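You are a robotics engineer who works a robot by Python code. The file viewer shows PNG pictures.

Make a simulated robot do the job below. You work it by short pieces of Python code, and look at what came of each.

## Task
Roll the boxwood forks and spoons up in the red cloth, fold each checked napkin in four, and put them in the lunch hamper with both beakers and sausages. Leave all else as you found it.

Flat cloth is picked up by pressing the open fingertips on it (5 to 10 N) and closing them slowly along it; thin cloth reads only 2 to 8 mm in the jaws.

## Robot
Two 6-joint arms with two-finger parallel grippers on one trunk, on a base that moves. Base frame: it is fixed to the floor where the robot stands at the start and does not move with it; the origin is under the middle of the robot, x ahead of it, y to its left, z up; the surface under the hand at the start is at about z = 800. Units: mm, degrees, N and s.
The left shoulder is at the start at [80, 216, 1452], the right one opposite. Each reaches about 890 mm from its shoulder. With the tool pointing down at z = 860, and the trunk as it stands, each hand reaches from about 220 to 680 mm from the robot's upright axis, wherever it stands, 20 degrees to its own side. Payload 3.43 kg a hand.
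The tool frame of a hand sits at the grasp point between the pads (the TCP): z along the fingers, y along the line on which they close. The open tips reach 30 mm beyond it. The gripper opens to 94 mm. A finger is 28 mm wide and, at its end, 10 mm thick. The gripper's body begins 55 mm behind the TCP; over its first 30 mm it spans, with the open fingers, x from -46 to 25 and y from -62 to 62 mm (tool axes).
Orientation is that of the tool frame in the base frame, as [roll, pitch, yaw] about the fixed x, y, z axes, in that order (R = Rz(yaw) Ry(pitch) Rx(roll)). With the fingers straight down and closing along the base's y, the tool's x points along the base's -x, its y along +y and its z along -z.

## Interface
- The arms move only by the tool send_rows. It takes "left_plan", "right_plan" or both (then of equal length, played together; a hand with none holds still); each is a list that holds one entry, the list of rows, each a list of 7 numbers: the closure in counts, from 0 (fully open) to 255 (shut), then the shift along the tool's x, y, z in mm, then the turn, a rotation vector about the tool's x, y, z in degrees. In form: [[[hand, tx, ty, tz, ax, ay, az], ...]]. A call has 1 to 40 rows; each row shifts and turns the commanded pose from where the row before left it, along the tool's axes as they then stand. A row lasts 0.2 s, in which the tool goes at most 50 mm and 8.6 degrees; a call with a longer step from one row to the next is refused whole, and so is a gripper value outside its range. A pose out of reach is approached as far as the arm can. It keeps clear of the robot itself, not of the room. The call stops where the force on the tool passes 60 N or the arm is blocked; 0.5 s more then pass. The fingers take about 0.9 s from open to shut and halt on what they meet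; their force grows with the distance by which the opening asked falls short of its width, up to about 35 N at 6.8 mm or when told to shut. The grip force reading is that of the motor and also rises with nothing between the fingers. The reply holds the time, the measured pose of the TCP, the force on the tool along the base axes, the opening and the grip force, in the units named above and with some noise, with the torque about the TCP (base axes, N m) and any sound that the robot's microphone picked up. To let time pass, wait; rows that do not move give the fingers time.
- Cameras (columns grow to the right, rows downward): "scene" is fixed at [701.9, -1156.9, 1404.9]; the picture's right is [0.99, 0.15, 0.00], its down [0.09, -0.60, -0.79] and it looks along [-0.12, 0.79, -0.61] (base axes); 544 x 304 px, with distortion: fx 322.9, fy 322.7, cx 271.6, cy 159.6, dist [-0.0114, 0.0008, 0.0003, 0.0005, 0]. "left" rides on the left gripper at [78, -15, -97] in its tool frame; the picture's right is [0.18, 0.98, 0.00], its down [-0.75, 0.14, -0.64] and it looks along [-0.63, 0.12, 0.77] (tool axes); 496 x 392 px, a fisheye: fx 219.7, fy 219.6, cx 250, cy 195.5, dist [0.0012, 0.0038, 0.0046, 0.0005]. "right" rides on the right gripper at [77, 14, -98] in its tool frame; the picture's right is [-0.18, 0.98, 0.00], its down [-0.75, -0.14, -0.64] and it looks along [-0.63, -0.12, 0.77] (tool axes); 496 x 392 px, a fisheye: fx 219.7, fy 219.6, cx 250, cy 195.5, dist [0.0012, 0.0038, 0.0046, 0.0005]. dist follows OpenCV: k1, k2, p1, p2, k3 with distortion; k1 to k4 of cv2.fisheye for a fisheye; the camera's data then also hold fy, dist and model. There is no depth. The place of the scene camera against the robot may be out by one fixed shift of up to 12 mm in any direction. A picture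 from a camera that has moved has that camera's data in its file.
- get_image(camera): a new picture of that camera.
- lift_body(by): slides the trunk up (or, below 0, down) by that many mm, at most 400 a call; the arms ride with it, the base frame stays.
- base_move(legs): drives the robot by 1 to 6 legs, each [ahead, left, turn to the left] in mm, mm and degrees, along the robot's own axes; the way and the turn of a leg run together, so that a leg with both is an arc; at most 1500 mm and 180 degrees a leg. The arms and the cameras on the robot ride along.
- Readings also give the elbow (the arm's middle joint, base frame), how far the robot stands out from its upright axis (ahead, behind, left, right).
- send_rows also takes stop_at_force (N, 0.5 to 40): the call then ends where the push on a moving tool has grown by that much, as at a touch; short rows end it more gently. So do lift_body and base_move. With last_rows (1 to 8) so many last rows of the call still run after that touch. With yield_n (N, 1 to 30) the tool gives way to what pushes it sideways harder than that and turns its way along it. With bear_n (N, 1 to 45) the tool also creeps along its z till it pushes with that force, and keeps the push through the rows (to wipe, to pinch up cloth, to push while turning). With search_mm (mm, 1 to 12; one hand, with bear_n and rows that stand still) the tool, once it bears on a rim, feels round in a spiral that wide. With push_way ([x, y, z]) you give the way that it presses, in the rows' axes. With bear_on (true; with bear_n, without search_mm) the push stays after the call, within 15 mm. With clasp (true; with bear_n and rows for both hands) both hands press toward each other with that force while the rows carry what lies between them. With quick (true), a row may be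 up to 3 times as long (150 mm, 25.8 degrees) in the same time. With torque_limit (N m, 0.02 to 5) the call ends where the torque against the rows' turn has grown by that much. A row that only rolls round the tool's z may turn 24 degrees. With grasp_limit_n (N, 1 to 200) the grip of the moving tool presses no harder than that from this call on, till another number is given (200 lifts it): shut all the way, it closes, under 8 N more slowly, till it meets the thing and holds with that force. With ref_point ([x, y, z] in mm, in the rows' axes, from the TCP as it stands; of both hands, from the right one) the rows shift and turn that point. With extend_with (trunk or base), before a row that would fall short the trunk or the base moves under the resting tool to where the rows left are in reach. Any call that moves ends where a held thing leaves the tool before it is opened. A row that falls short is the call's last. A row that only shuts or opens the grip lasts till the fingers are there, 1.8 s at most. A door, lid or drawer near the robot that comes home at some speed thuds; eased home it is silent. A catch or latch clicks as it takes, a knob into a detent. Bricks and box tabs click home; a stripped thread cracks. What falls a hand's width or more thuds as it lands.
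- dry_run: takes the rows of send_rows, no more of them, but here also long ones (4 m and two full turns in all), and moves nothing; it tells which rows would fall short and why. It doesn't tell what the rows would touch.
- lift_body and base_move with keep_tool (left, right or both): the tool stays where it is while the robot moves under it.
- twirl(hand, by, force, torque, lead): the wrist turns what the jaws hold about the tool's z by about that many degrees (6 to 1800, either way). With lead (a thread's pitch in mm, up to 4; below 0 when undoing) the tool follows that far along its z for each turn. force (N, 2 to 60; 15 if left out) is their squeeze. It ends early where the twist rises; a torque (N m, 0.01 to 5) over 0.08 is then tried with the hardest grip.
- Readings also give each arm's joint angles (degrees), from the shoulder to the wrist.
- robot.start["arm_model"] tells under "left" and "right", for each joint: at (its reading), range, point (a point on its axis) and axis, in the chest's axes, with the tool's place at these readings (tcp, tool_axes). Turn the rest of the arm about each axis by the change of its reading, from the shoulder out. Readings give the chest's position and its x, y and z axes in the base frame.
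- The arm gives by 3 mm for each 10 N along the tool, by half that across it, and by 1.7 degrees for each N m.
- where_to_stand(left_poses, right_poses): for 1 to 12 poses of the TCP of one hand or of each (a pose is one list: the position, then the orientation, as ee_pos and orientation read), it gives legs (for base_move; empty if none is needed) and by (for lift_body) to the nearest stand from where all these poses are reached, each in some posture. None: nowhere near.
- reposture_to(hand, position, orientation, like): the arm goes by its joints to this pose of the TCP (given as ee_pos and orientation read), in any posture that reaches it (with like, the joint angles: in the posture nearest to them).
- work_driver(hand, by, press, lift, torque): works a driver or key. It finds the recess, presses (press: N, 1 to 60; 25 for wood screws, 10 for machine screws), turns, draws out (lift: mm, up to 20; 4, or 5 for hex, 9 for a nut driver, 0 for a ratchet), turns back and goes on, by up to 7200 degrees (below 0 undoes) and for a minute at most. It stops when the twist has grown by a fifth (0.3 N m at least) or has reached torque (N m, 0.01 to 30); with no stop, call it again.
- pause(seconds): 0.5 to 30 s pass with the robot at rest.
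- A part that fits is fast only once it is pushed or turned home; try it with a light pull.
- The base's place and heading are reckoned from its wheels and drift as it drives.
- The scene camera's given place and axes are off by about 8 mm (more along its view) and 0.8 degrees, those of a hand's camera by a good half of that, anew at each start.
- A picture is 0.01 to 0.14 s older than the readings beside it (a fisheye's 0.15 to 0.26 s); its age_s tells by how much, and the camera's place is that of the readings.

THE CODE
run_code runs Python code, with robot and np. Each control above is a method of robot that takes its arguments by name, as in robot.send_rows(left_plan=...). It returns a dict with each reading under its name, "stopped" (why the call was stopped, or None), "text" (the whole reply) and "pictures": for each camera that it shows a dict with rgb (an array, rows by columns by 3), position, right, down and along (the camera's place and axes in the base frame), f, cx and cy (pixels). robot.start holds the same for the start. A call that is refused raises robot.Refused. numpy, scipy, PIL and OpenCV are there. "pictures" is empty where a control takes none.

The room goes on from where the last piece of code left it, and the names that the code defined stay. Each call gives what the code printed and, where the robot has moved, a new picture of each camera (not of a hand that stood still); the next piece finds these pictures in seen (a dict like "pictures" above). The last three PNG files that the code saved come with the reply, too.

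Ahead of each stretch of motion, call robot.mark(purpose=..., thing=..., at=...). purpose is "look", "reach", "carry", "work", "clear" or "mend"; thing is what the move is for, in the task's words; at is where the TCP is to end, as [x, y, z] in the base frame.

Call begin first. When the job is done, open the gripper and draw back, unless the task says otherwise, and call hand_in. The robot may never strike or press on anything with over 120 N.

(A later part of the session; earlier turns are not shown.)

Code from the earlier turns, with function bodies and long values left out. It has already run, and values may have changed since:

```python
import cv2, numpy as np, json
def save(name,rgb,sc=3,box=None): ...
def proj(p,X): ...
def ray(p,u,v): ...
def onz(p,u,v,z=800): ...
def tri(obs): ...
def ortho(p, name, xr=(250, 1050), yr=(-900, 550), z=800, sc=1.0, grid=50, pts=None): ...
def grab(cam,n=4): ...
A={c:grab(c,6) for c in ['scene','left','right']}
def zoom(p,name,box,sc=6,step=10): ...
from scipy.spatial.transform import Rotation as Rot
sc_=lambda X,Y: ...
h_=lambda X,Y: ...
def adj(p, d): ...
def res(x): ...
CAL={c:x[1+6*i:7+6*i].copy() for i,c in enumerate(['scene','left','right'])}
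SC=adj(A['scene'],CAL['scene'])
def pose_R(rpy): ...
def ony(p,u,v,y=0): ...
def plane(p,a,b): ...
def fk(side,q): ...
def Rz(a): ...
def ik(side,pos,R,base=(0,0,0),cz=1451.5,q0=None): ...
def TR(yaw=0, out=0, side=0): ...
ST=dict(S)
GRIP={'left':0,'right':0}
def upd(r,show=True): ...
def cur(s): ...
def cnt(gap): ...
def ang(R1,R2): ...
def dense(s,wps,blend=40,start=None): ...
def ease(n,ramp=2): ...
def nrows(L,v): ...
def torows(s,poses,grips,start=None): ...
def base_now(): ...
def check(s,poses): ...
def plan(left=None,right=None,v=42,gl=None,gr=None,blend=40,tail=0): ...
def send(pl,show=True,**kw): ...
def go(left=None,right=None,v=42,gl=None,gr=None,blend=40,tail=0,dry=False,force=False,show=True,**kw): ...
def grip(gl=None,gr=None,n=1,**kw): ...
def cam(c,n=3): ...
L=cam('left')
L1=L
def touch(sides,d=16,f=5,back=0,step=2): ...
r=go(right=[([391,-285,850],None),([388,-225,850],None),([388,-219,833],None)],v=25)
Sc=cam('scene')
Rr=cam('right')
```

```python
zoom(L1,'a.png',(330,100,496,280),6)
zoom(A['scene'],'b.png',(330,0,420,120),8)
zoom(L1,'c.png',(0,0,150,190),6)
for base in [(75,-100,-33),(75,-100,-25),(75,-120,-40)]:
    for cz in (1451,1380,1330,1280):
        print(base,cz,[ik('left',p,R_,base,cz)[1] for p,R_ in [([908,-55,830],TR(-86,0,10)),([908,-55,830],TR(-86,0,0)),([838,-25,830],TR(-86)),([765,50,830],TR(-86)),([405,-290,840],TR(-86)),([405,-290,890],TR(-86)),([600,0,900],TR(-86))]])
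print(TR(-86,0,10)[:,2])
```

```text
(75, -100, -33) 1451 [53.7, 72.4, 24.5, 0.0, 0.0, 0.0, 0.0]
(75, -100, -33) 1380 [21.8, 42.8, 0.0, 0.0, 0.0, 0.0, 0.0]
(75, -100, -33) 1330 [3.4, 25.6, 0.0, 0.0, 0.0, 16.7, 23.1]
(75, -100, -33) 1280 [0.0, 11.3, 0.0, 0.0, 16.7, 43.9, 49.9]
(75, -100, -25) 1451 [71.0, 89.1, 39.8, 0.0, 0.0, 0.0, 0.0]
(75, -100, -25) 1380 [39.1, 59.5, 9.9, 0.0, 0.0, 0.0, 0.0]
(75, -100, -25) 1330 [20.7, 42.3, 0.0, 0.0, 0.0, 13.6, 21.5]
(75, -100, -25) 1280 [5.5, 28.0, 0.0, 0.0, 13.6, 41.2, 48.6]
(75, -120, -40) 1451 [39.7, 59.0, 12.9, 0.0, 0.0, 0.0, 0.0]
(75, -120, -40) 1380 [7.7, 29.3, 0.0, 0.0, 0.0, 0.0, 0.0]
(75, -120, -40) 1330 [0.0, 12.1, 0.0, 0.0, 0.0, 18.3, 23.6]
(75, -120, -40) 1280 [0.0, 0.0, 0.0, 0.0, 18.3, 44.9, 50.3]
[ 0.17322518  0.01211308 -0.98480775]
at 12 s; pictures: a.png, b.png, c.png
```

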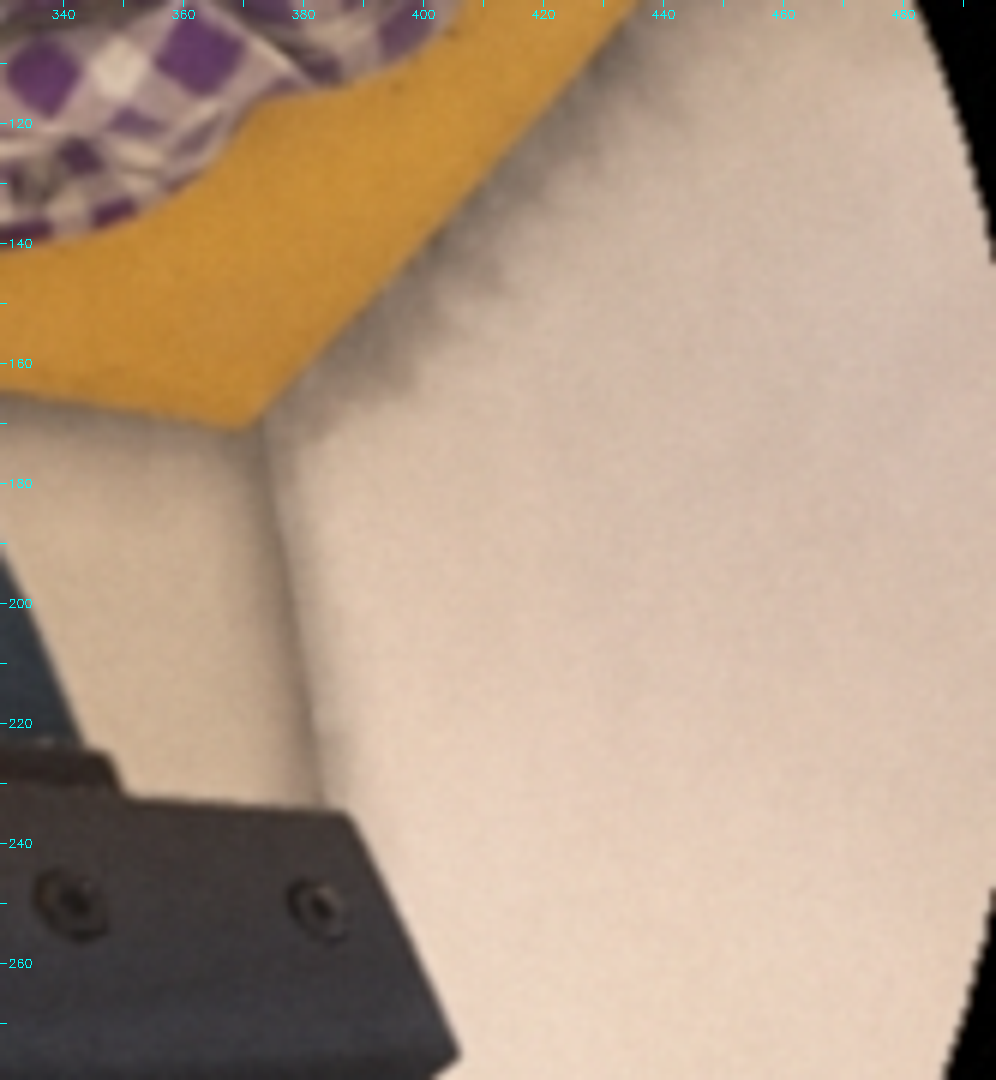

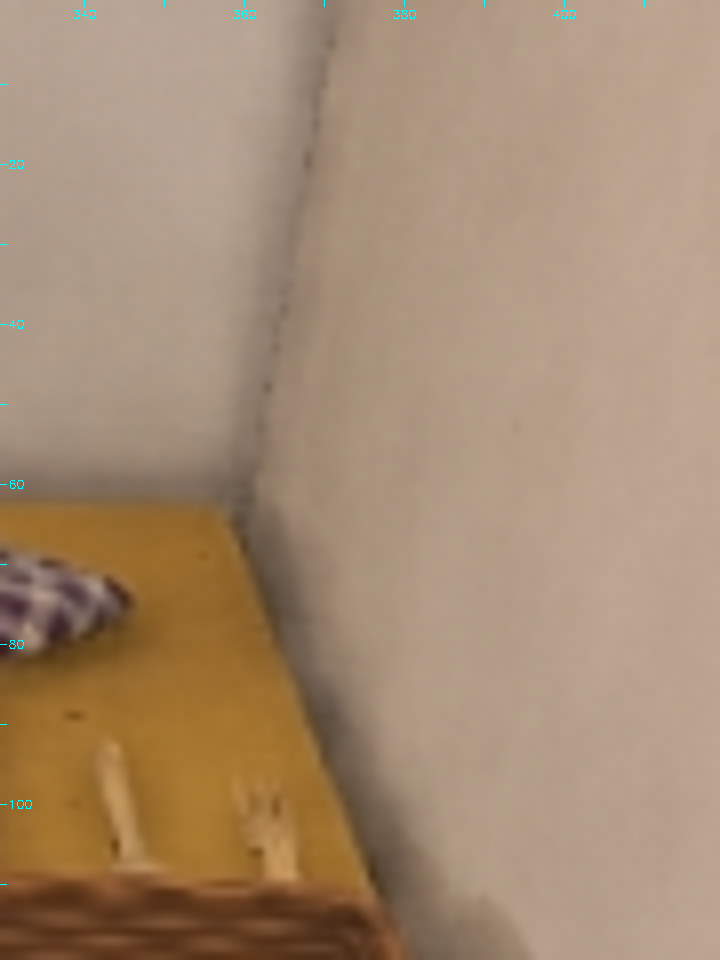

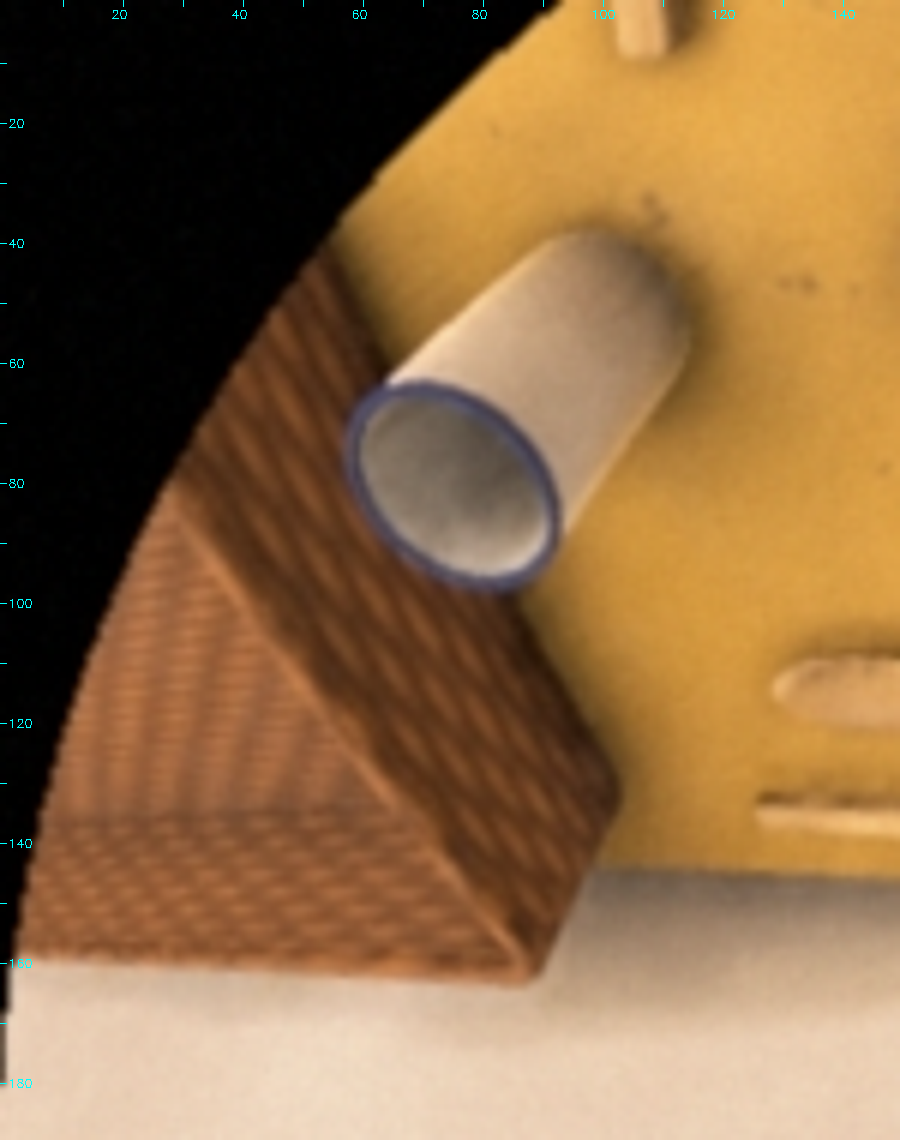

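```python
n1,d1=plane(L1,(373.5,175),(383,232)); n2,d2=plane(SC,(371,2),(361,60))
for z in (800,900,1000): print('wall corner',z,np.linalg.solve(np.array([n1[:2],n2[:2]]),[d1-n1[2]*z,d2-n2[2]*z]).round(0))
print('table corner',onz(L1,371,170.5),onz(SC,357.5,62.5))
print('hamper far-left rim',tri([(L1,88,162),(SC,377,112)]))
print('hamper near-left rim',tri([(adj(A['left'],CAL['left']),56,203),(SC,287.5,108.5)]))
print('beaker1 rim',tri([(L1,75.3,80.3),(SC,310.5,99)]))
print('beaker2 rim',tri([(L1,407,65.5),(SC,294,57)]))
for uv in [(278,259),(436,266)]: print('rim near cam',onz(SC,*uv,890))
ortho(SC,'a.png',xr=(560,1050),yr=(-900,-100),z=890,sc=1.6)
```

```text
wall corner 800 [932. 453.]
wall corner 900 [932. 453.]
wall corner 1000 [933. 454.]
table corner [907.4555749  423.64089994 800.        ] [914.67037997 430.83306314 800.        ]
hamper far-left rim (array([ 916.86408809, -218.83447789,  881.96362279]), [array([0.2, 0.8]), array([-0.4,  0.4])])
hamper near-left rim (array([ 631.52446588, -228.81301812,  877.21410423]), [array([0.4, 1.7]), array([-0.8,  0.5])])
beaker1 rim (array([ 704.82875393, -138.6281241 ,  873.07689885]), [array([0. , 0.1]), array([-0.,  0.])])
beaker2 rim (array([613.61146601, 247.8197083 , 876.76724218]), [array([-0.1,  0.9]), array([-0.2,  0.1])])
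rim near cam [ 675.8010133  -808.94467063  890.        ]
rim near cam [ 954.86391918 -784.3801246   890.        ]
at 12 s; pictures: a.png
```

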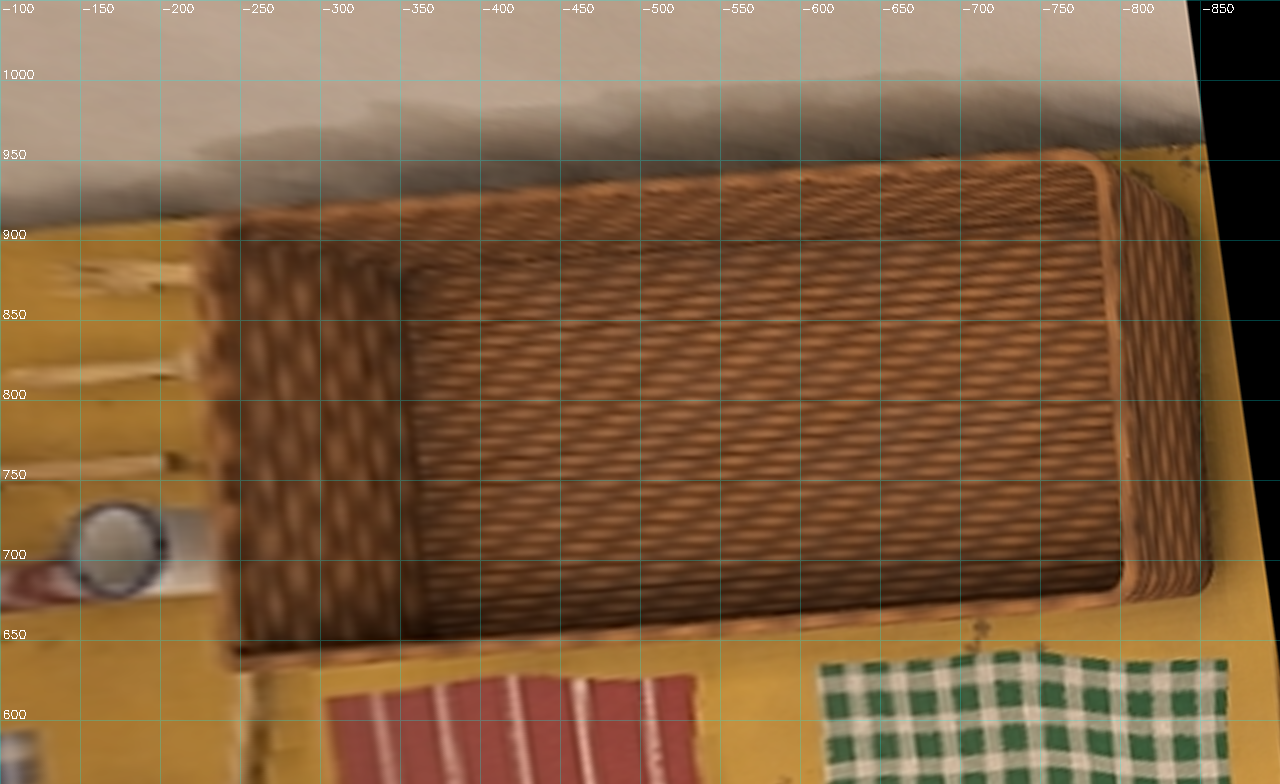

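```python
robot.mark(purpose='clear',thing='boxwood fork',at=[390,-300,1000])
grip(gr=cnt(26),show=False)
go(right=[([388,-220,880],None),([390,-300,1000],TR(60,10))],gr=lambda u:cnt(26) if u<.4 else cnt(60),show=False)
robot.mark(purpose='reach',thing='boxwood spoon',at=[765,50,831])
r=upd(robot.base_move(legs=[[75,-123,0],[0,0,-40]],keep_tool='left'))
print(ST['robot x, y, heading'],ST['chest position'],ST['left_joint angles'],ST['left_elbow'])
```

```text
ik right worst 5.0 [  21.5   -3.8    0.   120.8   10.9 -114.   -77. ] elbow z 1087.0 rows 8
Traceback (most recent call last):
  File "code15", line 4, in <module>
    go(right=[([388,-220,880],None),([390,-300,1000],TR(60,10))],gr=lambda u:cnt(26) if u<.4 else cnt(60),show=False)
    ~~^^^^^^^^^^^^^^^^^^^^^^^^^^^^^^^^^^^^^^^^^^^^^^^^^^^^^^^^^^^^^^^^^^^^^^^^^^^^^^^^^^^^^^^^^^^^^^^^^^^^^^^^^^^^^^^
  File "code8", line 77, in go
    if bad and not force: raise Exception('ik trouble')
                          ^^^^^^^^^^^^^^^^^^^^^^^^^^^^^
Exception: ik trouble
at 13 s; pictures: scene, right
```

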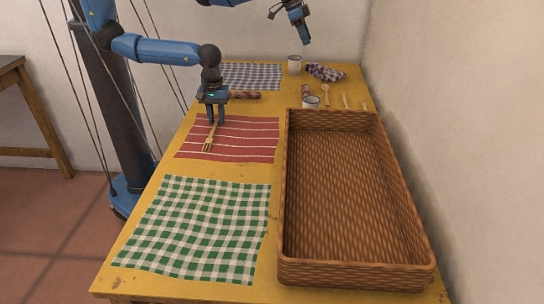

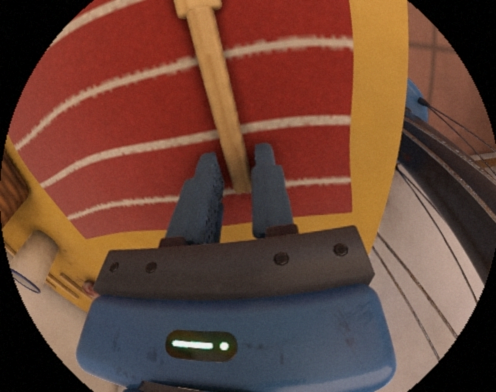

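```python
def LR(yaw,lean=0,dirn=0):
    a=np.radians(dirn); ax=np.array([np.sin(a),-np.cos(a),0.])
    return Rot.from_rotvec(ax*np.radians(lean)).as_matrix()@TR(yaw)
assert LR(0,20,0)[0,2]>0.3
go(right=[([388,-220,880],None),([395,-290,985],LR(70,12,0))],gr=lambda u:cnt(26) if u<.4 else cnt(60),show=False)
robot.mark(purpose='reach',thing='boxwood spoon',at=[765,50,831])
r=upd(robot.base_move(legs=[[75,-123,0],[0,0,-40]],keep_tool='left'))
print(ST['robot x, y, heading'],ST['chest position'],ST['left_joint angles'],ST['left_elbow'])
```

```text
t 23.8 stopped None
  left [661.5, 102.4, 1020.2] [-179.7, 25.1, 179.5] F [0.3, -2.7, 1.1] gap 41.9 0.0
  right [186.1, -600.5, 985.2] [-168.8, 4.0, -150.1] F [-2.1, -0.6, 1.0] gap 60.2 0.0
[72.5, -123.1, -40.4] [73.4, -124.4, 1451.5] [61.5, -1.9, 0.0, 120.2, 9.3, -94.8, -19.0] [297.0, -3.0, 1088.0]
at 24 s; pictures: scene, right
```

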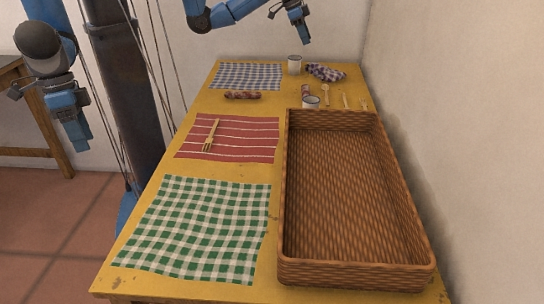

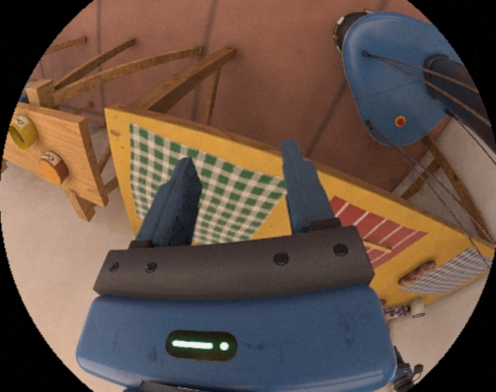

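```python
robot.mark(purpose='reach',thing='boxwood fork',at=[908,-55,832])
go(left=[([888,-55,995],LR(-88,9,2))],gl=cnt(32),show=False)
r=upd(robot.lift_body(by=-115))
L=cam('left'); ortho(L,'a.png',xr=(680,1000),yr=(-200,200),z=806,sc=2.5)
Sc=cam('scene'); 
p,R=cur('left')
zoom(Sc,'b.png',(290,30,400,130),9)
for s in (1,-1): print(proj(Sc,p+R@[-14*-1,s*21,30]),proj(Sc,p+R@[-14,s*21,30]))
```

```text
t 28.8 stopped None
  left [887.8, -55.4, 880.3] [170.9, 0.2, 92.0] F [1.0, -1.5, 1.5] gap 31.7 0.1
  right [186.2, -601.0, 870.6] [-168.7, 4.0, -150.1] F [-3.3, -0.7, 0.7] gap 60.2 0.1
[368.28590438  95.30513617] [369.31216211  98.77754006]
[356.49432647  96.39336197] [357.29010167  99.86481785]
at 29 s; pictures: scene, right, left, a.png, b.png
```

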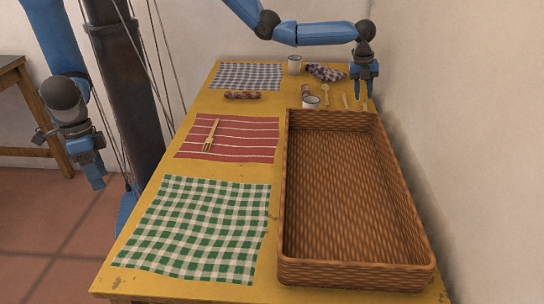

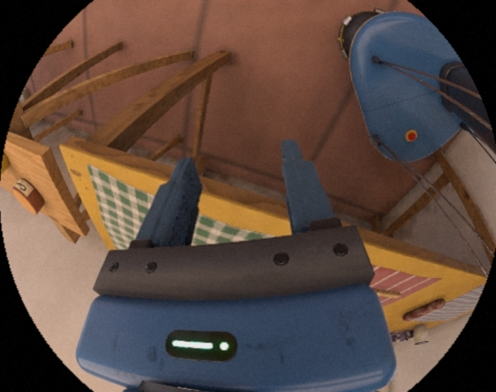

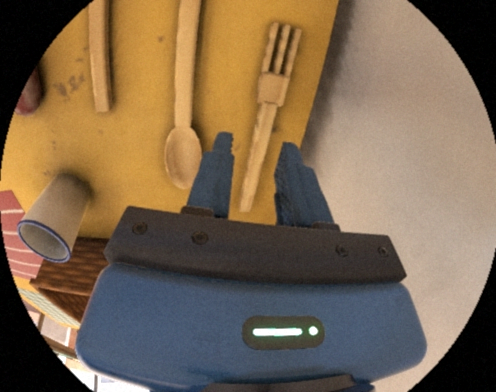

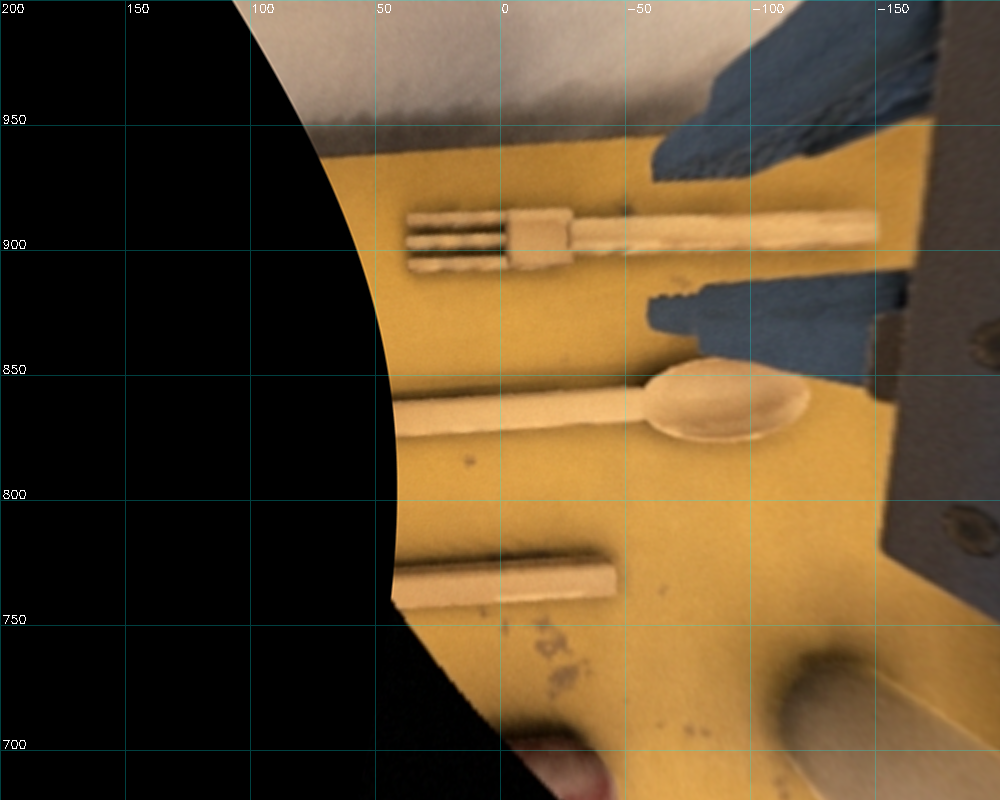

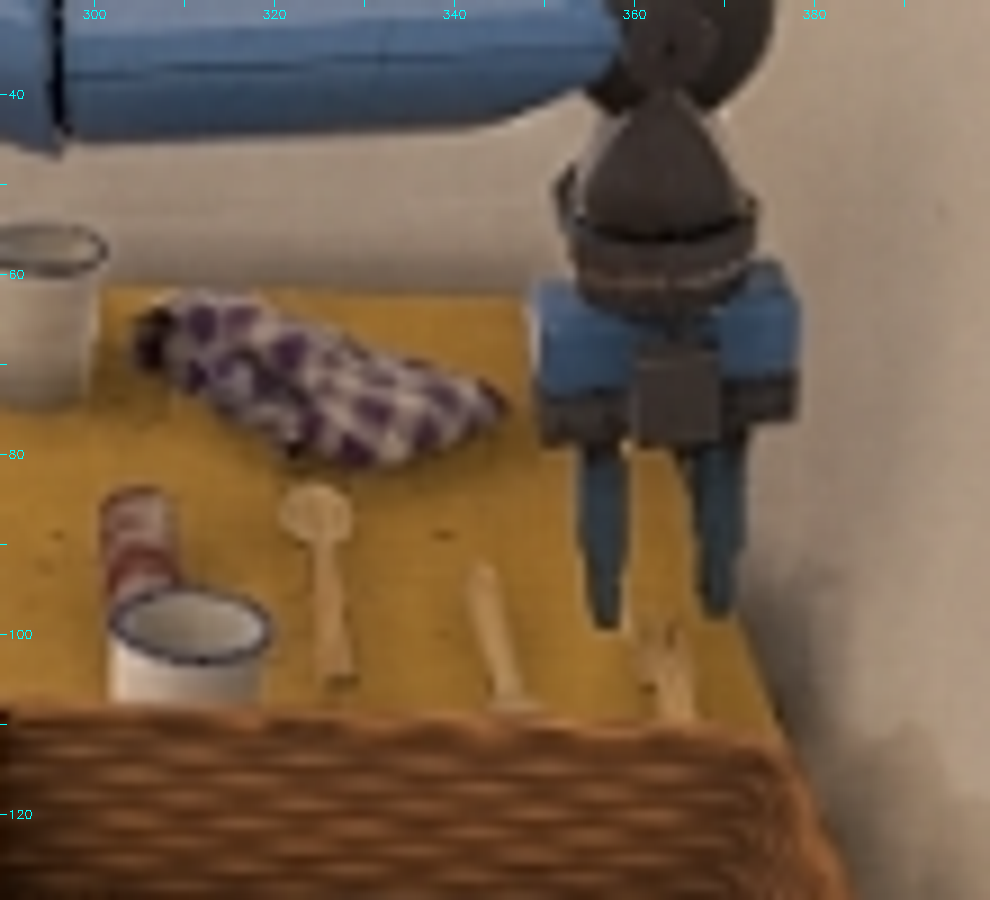

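```python
Rf=LR(-88,7.5,2)
go(left=[([902,-55,845],Rf),([902,-55,833.5],Rf)],gl=cnt(28),v=18)
L=cam('left',2); ortho(L,'a.png',xr=(800,1000),yr=(-200,100),z=808,sc=2.5)
```

```text
t 30.1 stopped None
  left [901.5, -54.6, 833.3] [172.6, -0.2, 92.0] F [-0.1, -1.4, 2.4] gap 27.8 0.0
  right [186.0, -600.8, 870.1] [-168.7, 4.0, -150.1] F [-3.3, -0.7, 0.8] gap 60.2 0.0
  > left joints allow a turn about the tool's z of: [80.0, -250.0]
at 30 s; pictures: scene, left, a.png
```

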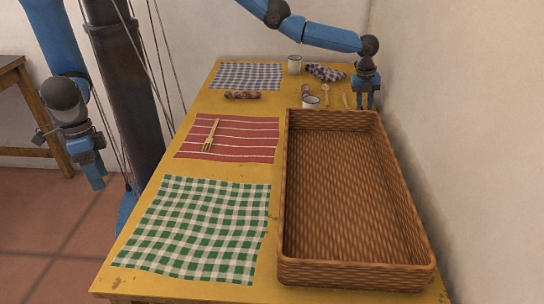

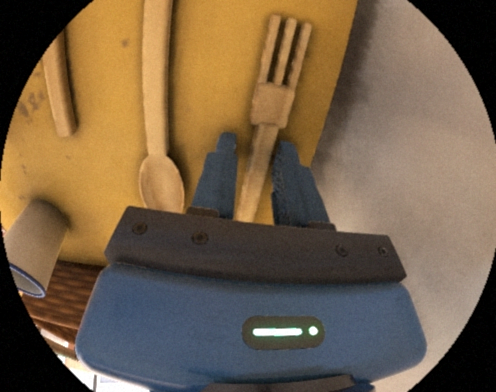

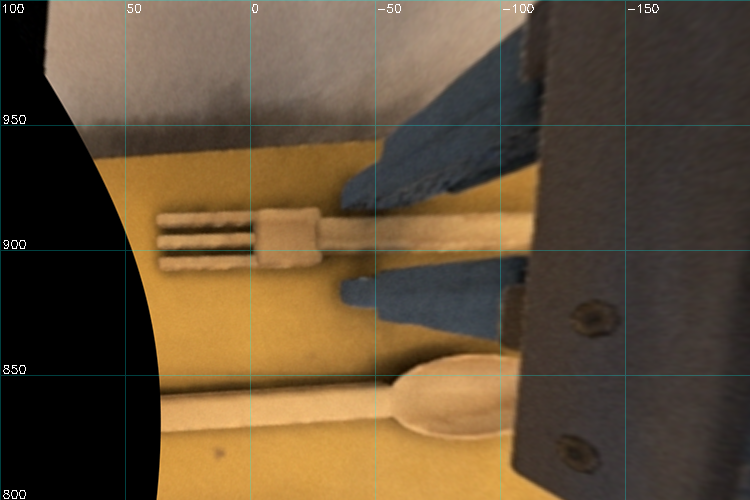

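```python
r=grip(gl=255,grasp_limit_n=20,show=False); print(ST['left_finger_gap'])
assert ST['left_finger_gap']>8
robot.mark(purpose='carry',thing='boxwood fork',at=[410,-293,842])
W=[([893,-50,872],Rf),([780,5,885],LR(-88,10,0)),([590,0,882],LR(-88,12,0)),([470,-200,872],LR(-87,10,-30)),([415,-292,862],LR(-87,5,-20)),([412,-293,850],LR(-87,3,-10))]
go(left=W,dry=True)
```

```text
13.4
ik left worst 0 [ -25.    -5.9    0.   117.4   -2.6 -109.8  -22.5] elbow z 973.0 rows 20
every row is in reach
at 32 s; pictures: scene, left
```

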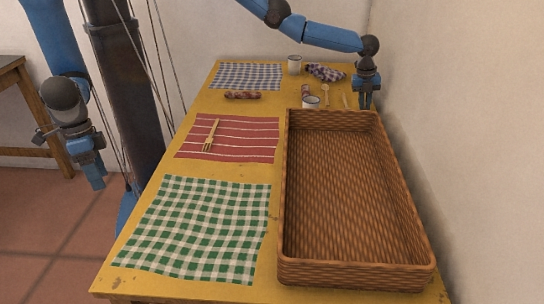

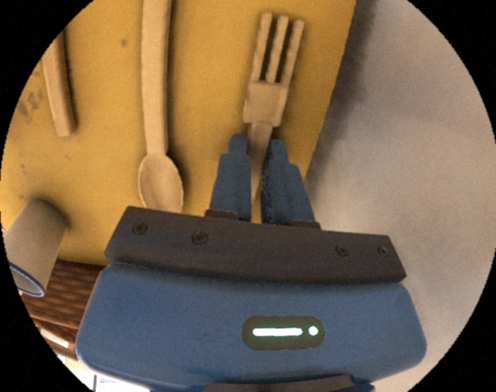

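```python
go(left=W)
L=cam('left',2); ortho(L,'a.png',xr=(270,630),yr=(-460,-120),z=806,sc=2.5)
Sc=cam('scene'); ortho(Sc,'b.png',xr=(270,630),yr=(-460,-120),z=806,sc=2.5)
```

```text
t 36.0 stopped None
  left [410.9, -292.4, 848.3] [176.8, 0.7, 93.0] F [1.8, -1.4, 0.6] gap 13.4 18.0
  right [186.2, -600.8, 869.9] [-168.8, 3.9, -150.1] F [-3.6, -0.6, 1.2] gap 60.2 0.1
  > left joints allow a turn about the tool's z of: [150.0, -190.0]
at 36 s; pictures: scene, left, a.png, b.png
```

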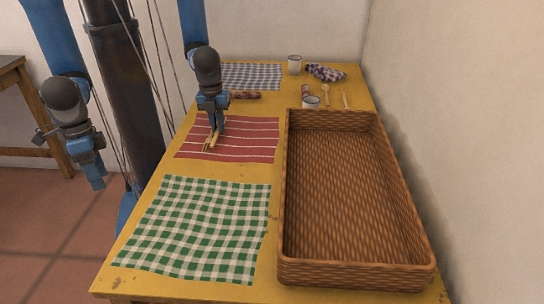

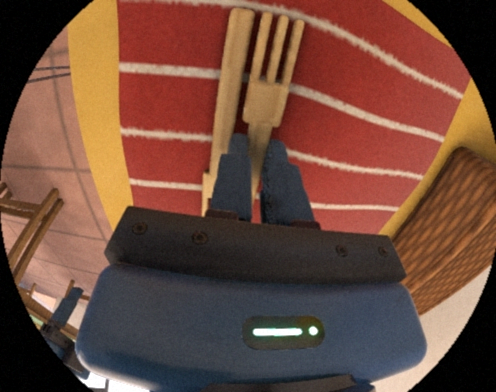

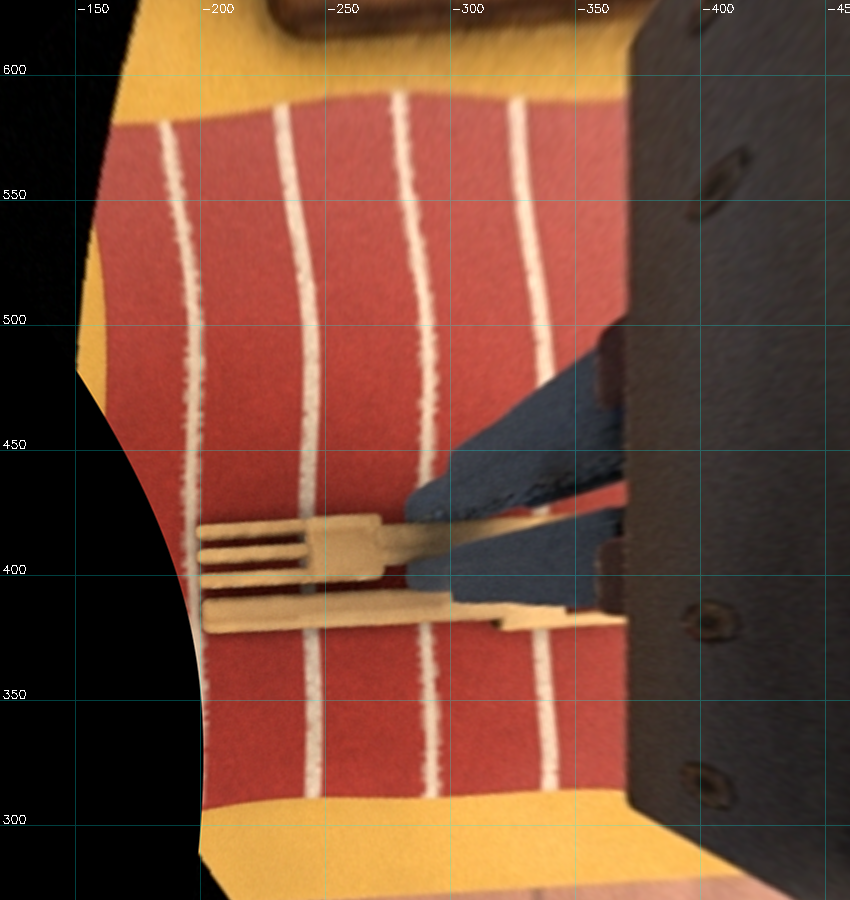

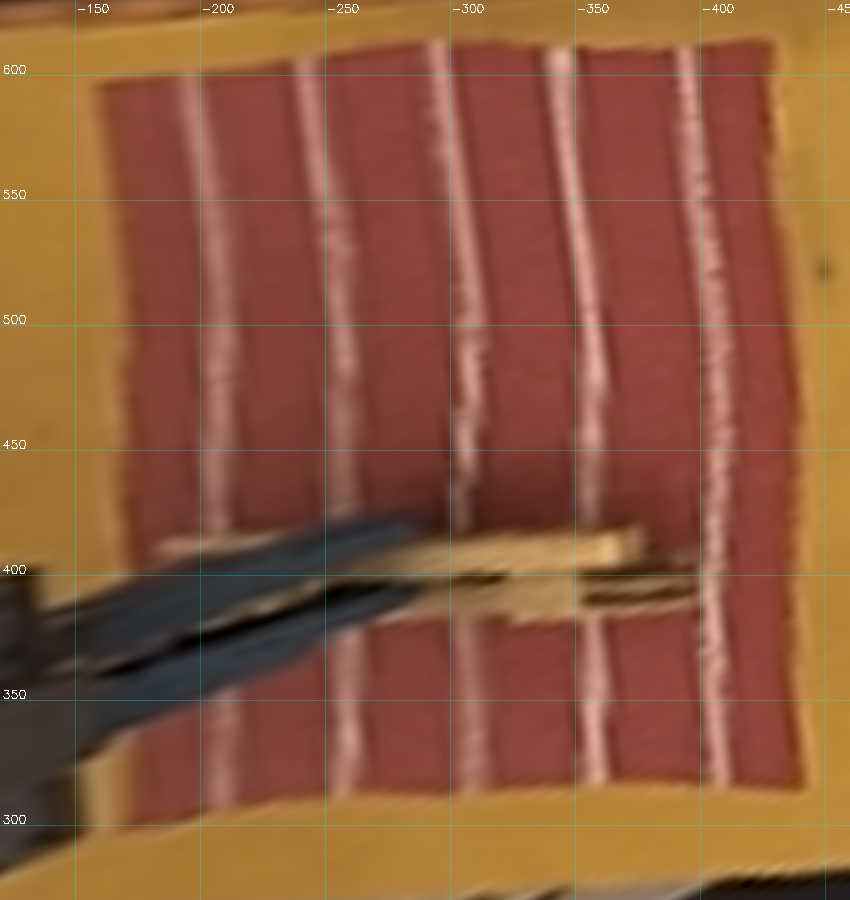

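```python
go(left=[([409.5,-294,842],LR(-87,3,-10))],v=10,show=False)
robot.mark(purpose='clear',thing='boxwood fork',at=[412,-290,870])
grip(gl=cnt(21),show=False)
robot.mark(purpose='reach',thing='boxwood spoon',at=[838,-30,831])
W=[([412,-290,868],LR(-87,6,-20)),([480,-180,880],LR(-87,11,-20)),([600,0,888],LR(-87,12,0)),([780,-10,885],LR(-87,4,0)),([838,-30,872],TR(-87)),([838,-30,845],TR(-87))]
go(left=W,gl=lambda u:cnt(21) if u<.15 else cnt(32))
L=cam('left',2); ortho(L,'a.png',xr=(720,920),yr=(-200,100),z=808,sc=2.5)
Sc=cam('scene'); ortho(Sc,'b.png',xr=(270,630),yr=(-460,-120),z=806,sc=2.5)
```

```text
t 41.2 stopped None
  left [838.3, -30.0, 846.9] [-179.9, -0.2, 93.0] F [1.4, -2.1, 2.6] gap 32.3 0.1
  right [186.0, -600.6, 870.0] [-168.7, 4.0, -150.1] F [-3.3, -0.5, 0.9] gap 60.2 0.1
  > left joints allow a turn about the tool's z of: [80.0, -250.0]
at 41 s; pictures: scene, left, a.png, b.png
```

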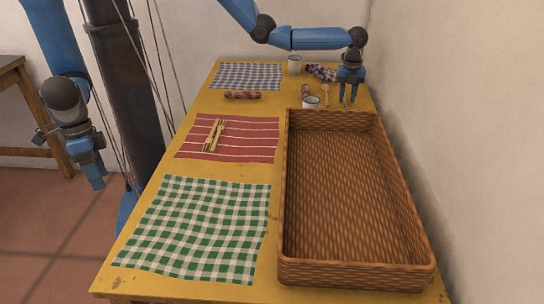

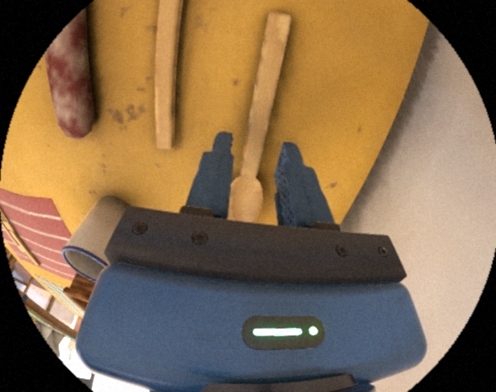

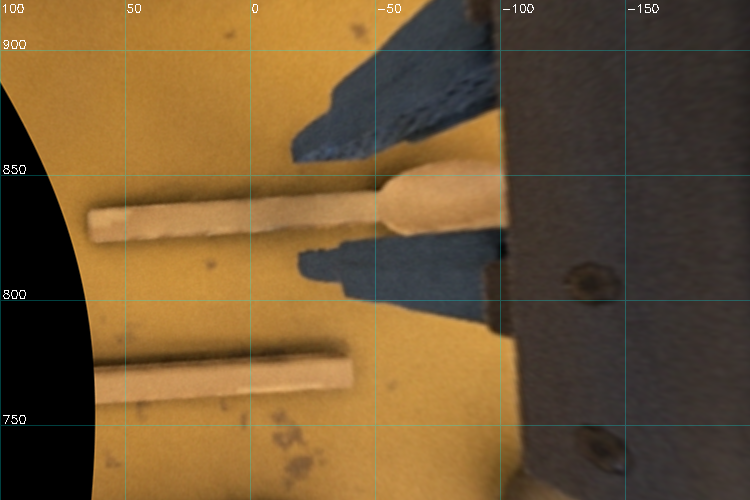

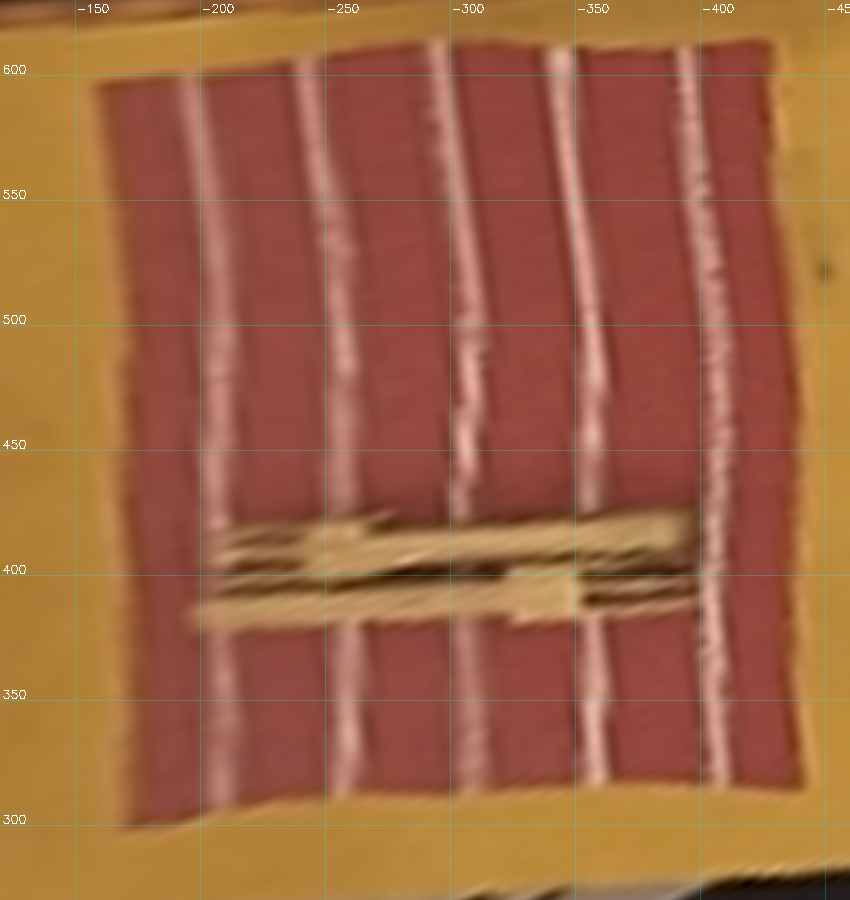

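```python
go(left=[([837,-27,831],TR(-86.5))],v=12,show=False)
r=grip(gl=255,show=False); print(ST['left_finger_gap'],ST['left_wrist_force'])
assert ST['left_finger_gap']>8
robot.mark(purpose='carry',thing='boxwood spoon',at=[391,-293,843])
W=[([832,-22,872],TR(-87)),([760,10,885],LR(-87,6,0)),([590,0,882],LR(-87,12,0)),([470,-200,872],LR(-87,10,-30)),([393,-291,864],LR(-87,7,-40)),([390,-293,853],LR(-87,5,-40))]
go(left=W)
L=cam('left',2); ortho(L,'a.png',xr=(300,500),yr=(-460,-120),z=812,sc=3)
Sc=cam('scene'); zoom(Sc,'b.png',(180,90,260,170),10)
```

```text
13.1 [0.4, -1.3, 2.2]
t 47.7 stopped None
  left [389.9, -293.1, 853.4] [176.2, 3.8, 93.0] F [0.5, -0.1, 1.0] gap 13.1 20.4
  right [186.2, -600.8, 870.0] [-168.7, 3.9, -150.1] F [-2.8, -1.4, 1.5] gap 60.2 0.0
  > left joints allow a turn about the tool's z of: [150.0, -190.0]
at 48 s; pictures: scene, left, a.png, b.png
```

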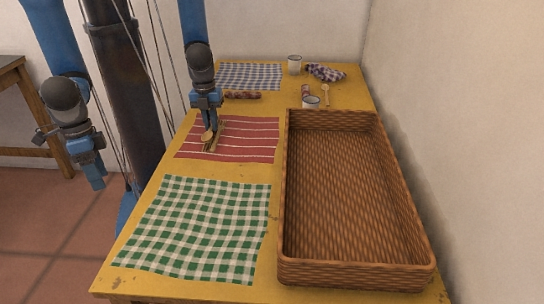

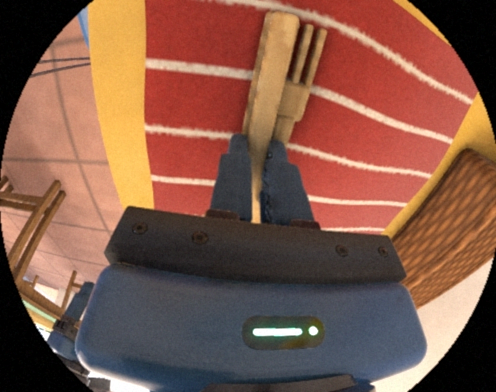

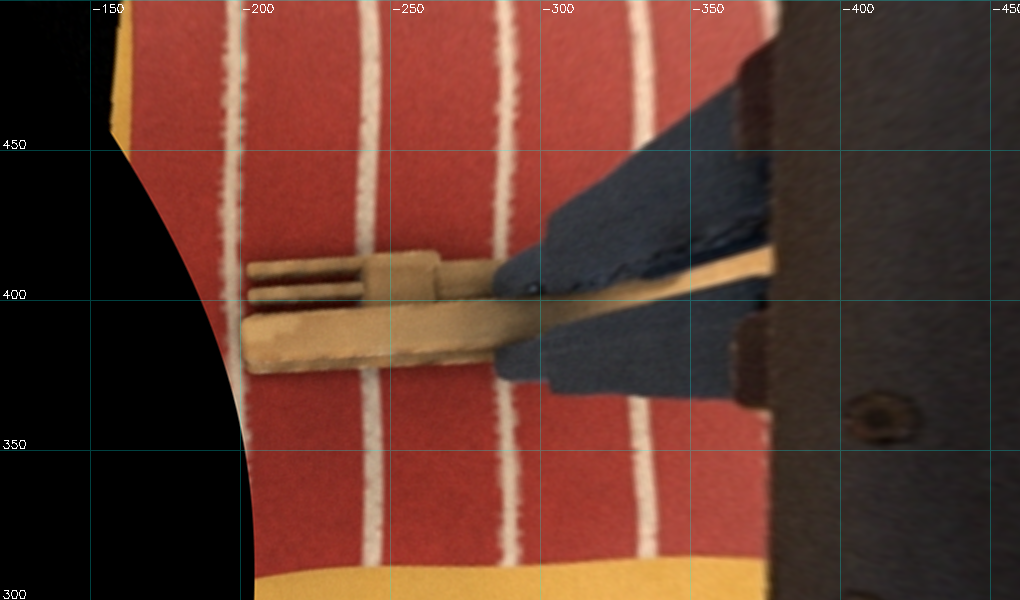

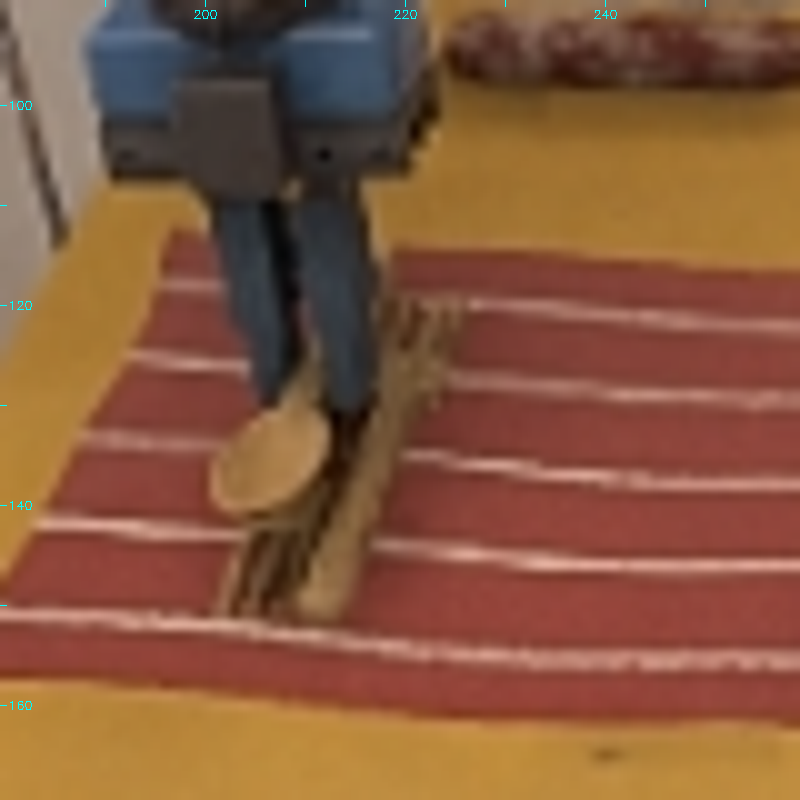

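```python
go(left=[([390,-293,842.5],LR(-87,1.5,-30))],v=8)
robot.mark(purpose='clear',thing='boxwood spoon',at=[392,-290,870])
grip(gl=cnt(21),show=False)
robot.mark(purpose='reach',thing='boxwood spoon',at=[764,50,831])
W=[([391,-292,870],LR(-87,8,-40)),([470,-180,882],LR(-87,11,-20)),([600,20,888],LR(-87,12,0)),([740,50,885],LR(-87,3,0)),([764,50,872],TR(-87)),([764,50,845],TR(-87))]
go(left=W,gl=lambda u:cnt(21) if u<.15 else cnt(32))
L=cam('left',2); ortho(L,'a.png',xr=(660,860),yr=(-100,200),z=808,sc=2.5)
Sc=cam('scene'); zoom(Sc,'b.png',(180,90,260,170),10)
```

```text
t 49.0 stopped None
  left [390.9, -293.2, 842.2] [178.5, 0.7, 93.1] F [0.1, -1.3, 2.5] gap 13.1 19.4
  right [186.1, -600.8, 869.9] [-168.8, 4.0, -150.1] F [-2.9, -1.4, 1.5] gap 60.2 0.2
  > left joints allow a turn about the tool's z of: [150.0, -190.0]
t 53.6 stopped None
  left [764.4, 49.3, 847.9] [179.7, -0.3, 92.6] F [1.3, -1.9, 1.8] gap 32.0 0.0
  right [186.0, -600.8, 869.9] [-168.8, 4.0, -150.1] F [-3.0, -1.1, 0.0] gap 60.2 0.1
  > left joints allow a turn about the tool's z of: [70.0, -260.0]
at 54 s; pictures: scene, left, a.png, b.png
```

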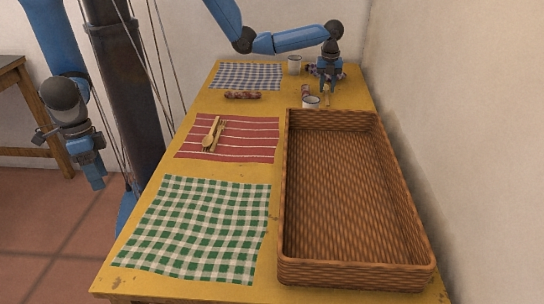

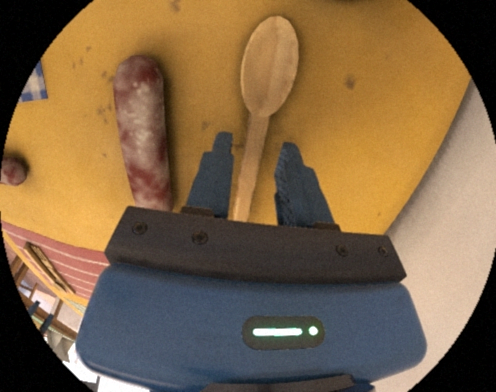

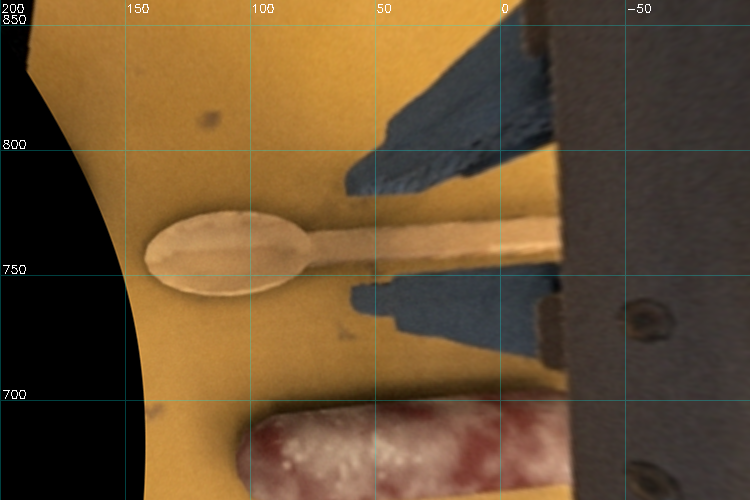

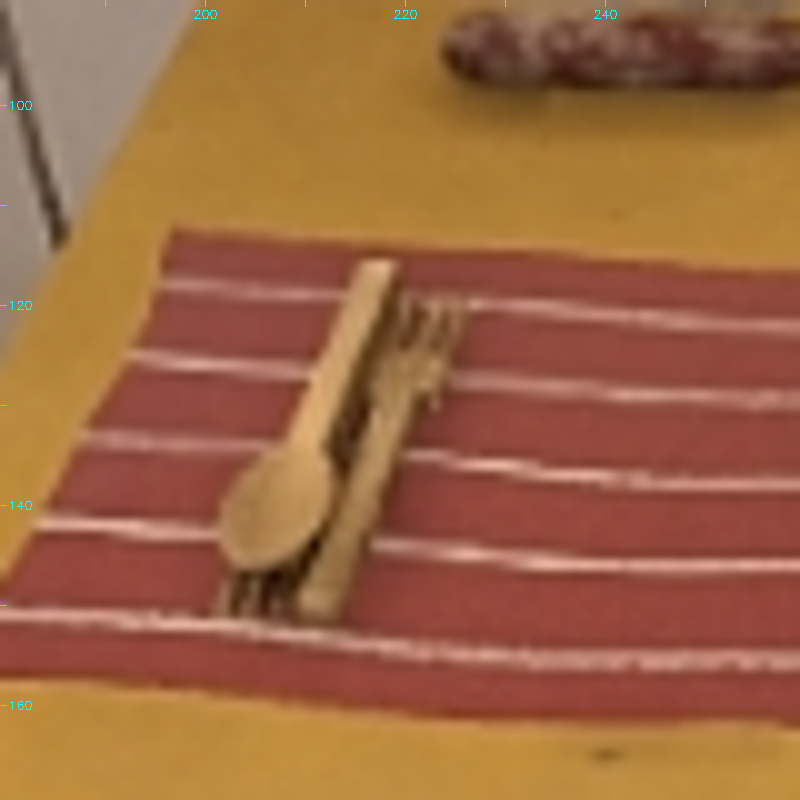

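```python
go(left=[([763,50,834],TR(-87))],v=12,show=False)
r=grip(gl=255,show=False); print(ST['left_finger_gap'],ST['left_wrist_force'])
assert ST['left_finger_gap']>8
robot.mark(purpose='carry',thing='boxwood spoon',at=[413,-294,850])
W=[([760,48,885],LR(-87,3,0)),([590,10,884],LR(-87,12,0)),([480,-200,876],LR(-87,10,-30)),([415,-292,868],LR(-87,7,-30)),([412,-294,860],LR(-87,5,-20))]
go(left=W)
L=cam('left',2); ortho(L,'a.png',xr=(300,500),yr=(-460,-120),z=818,sc=3)
Sc=cam('scene'); zoom(Sc,'b.png',(180,90,260,170),10)
```

```text
13.1 [-0.6, -0.9, 0.8]
t 60.2 stopped None
  left [412.6, -294.7, 858.6] [175.3, 1.9, 92.9] F [0.5, -1.1, 1.3] gap 13.1 20.3
  right [186.2, -600.9, 869.9] [-168.8, 3.9, -150.1] F [-2.6, -1.5, -0.2] gap 60.2 0.0
  > left joints allow a turn about the tool's z of: [150.0, -190.0]
at 60 s; pictures: scene, left, a.png, b.png
```

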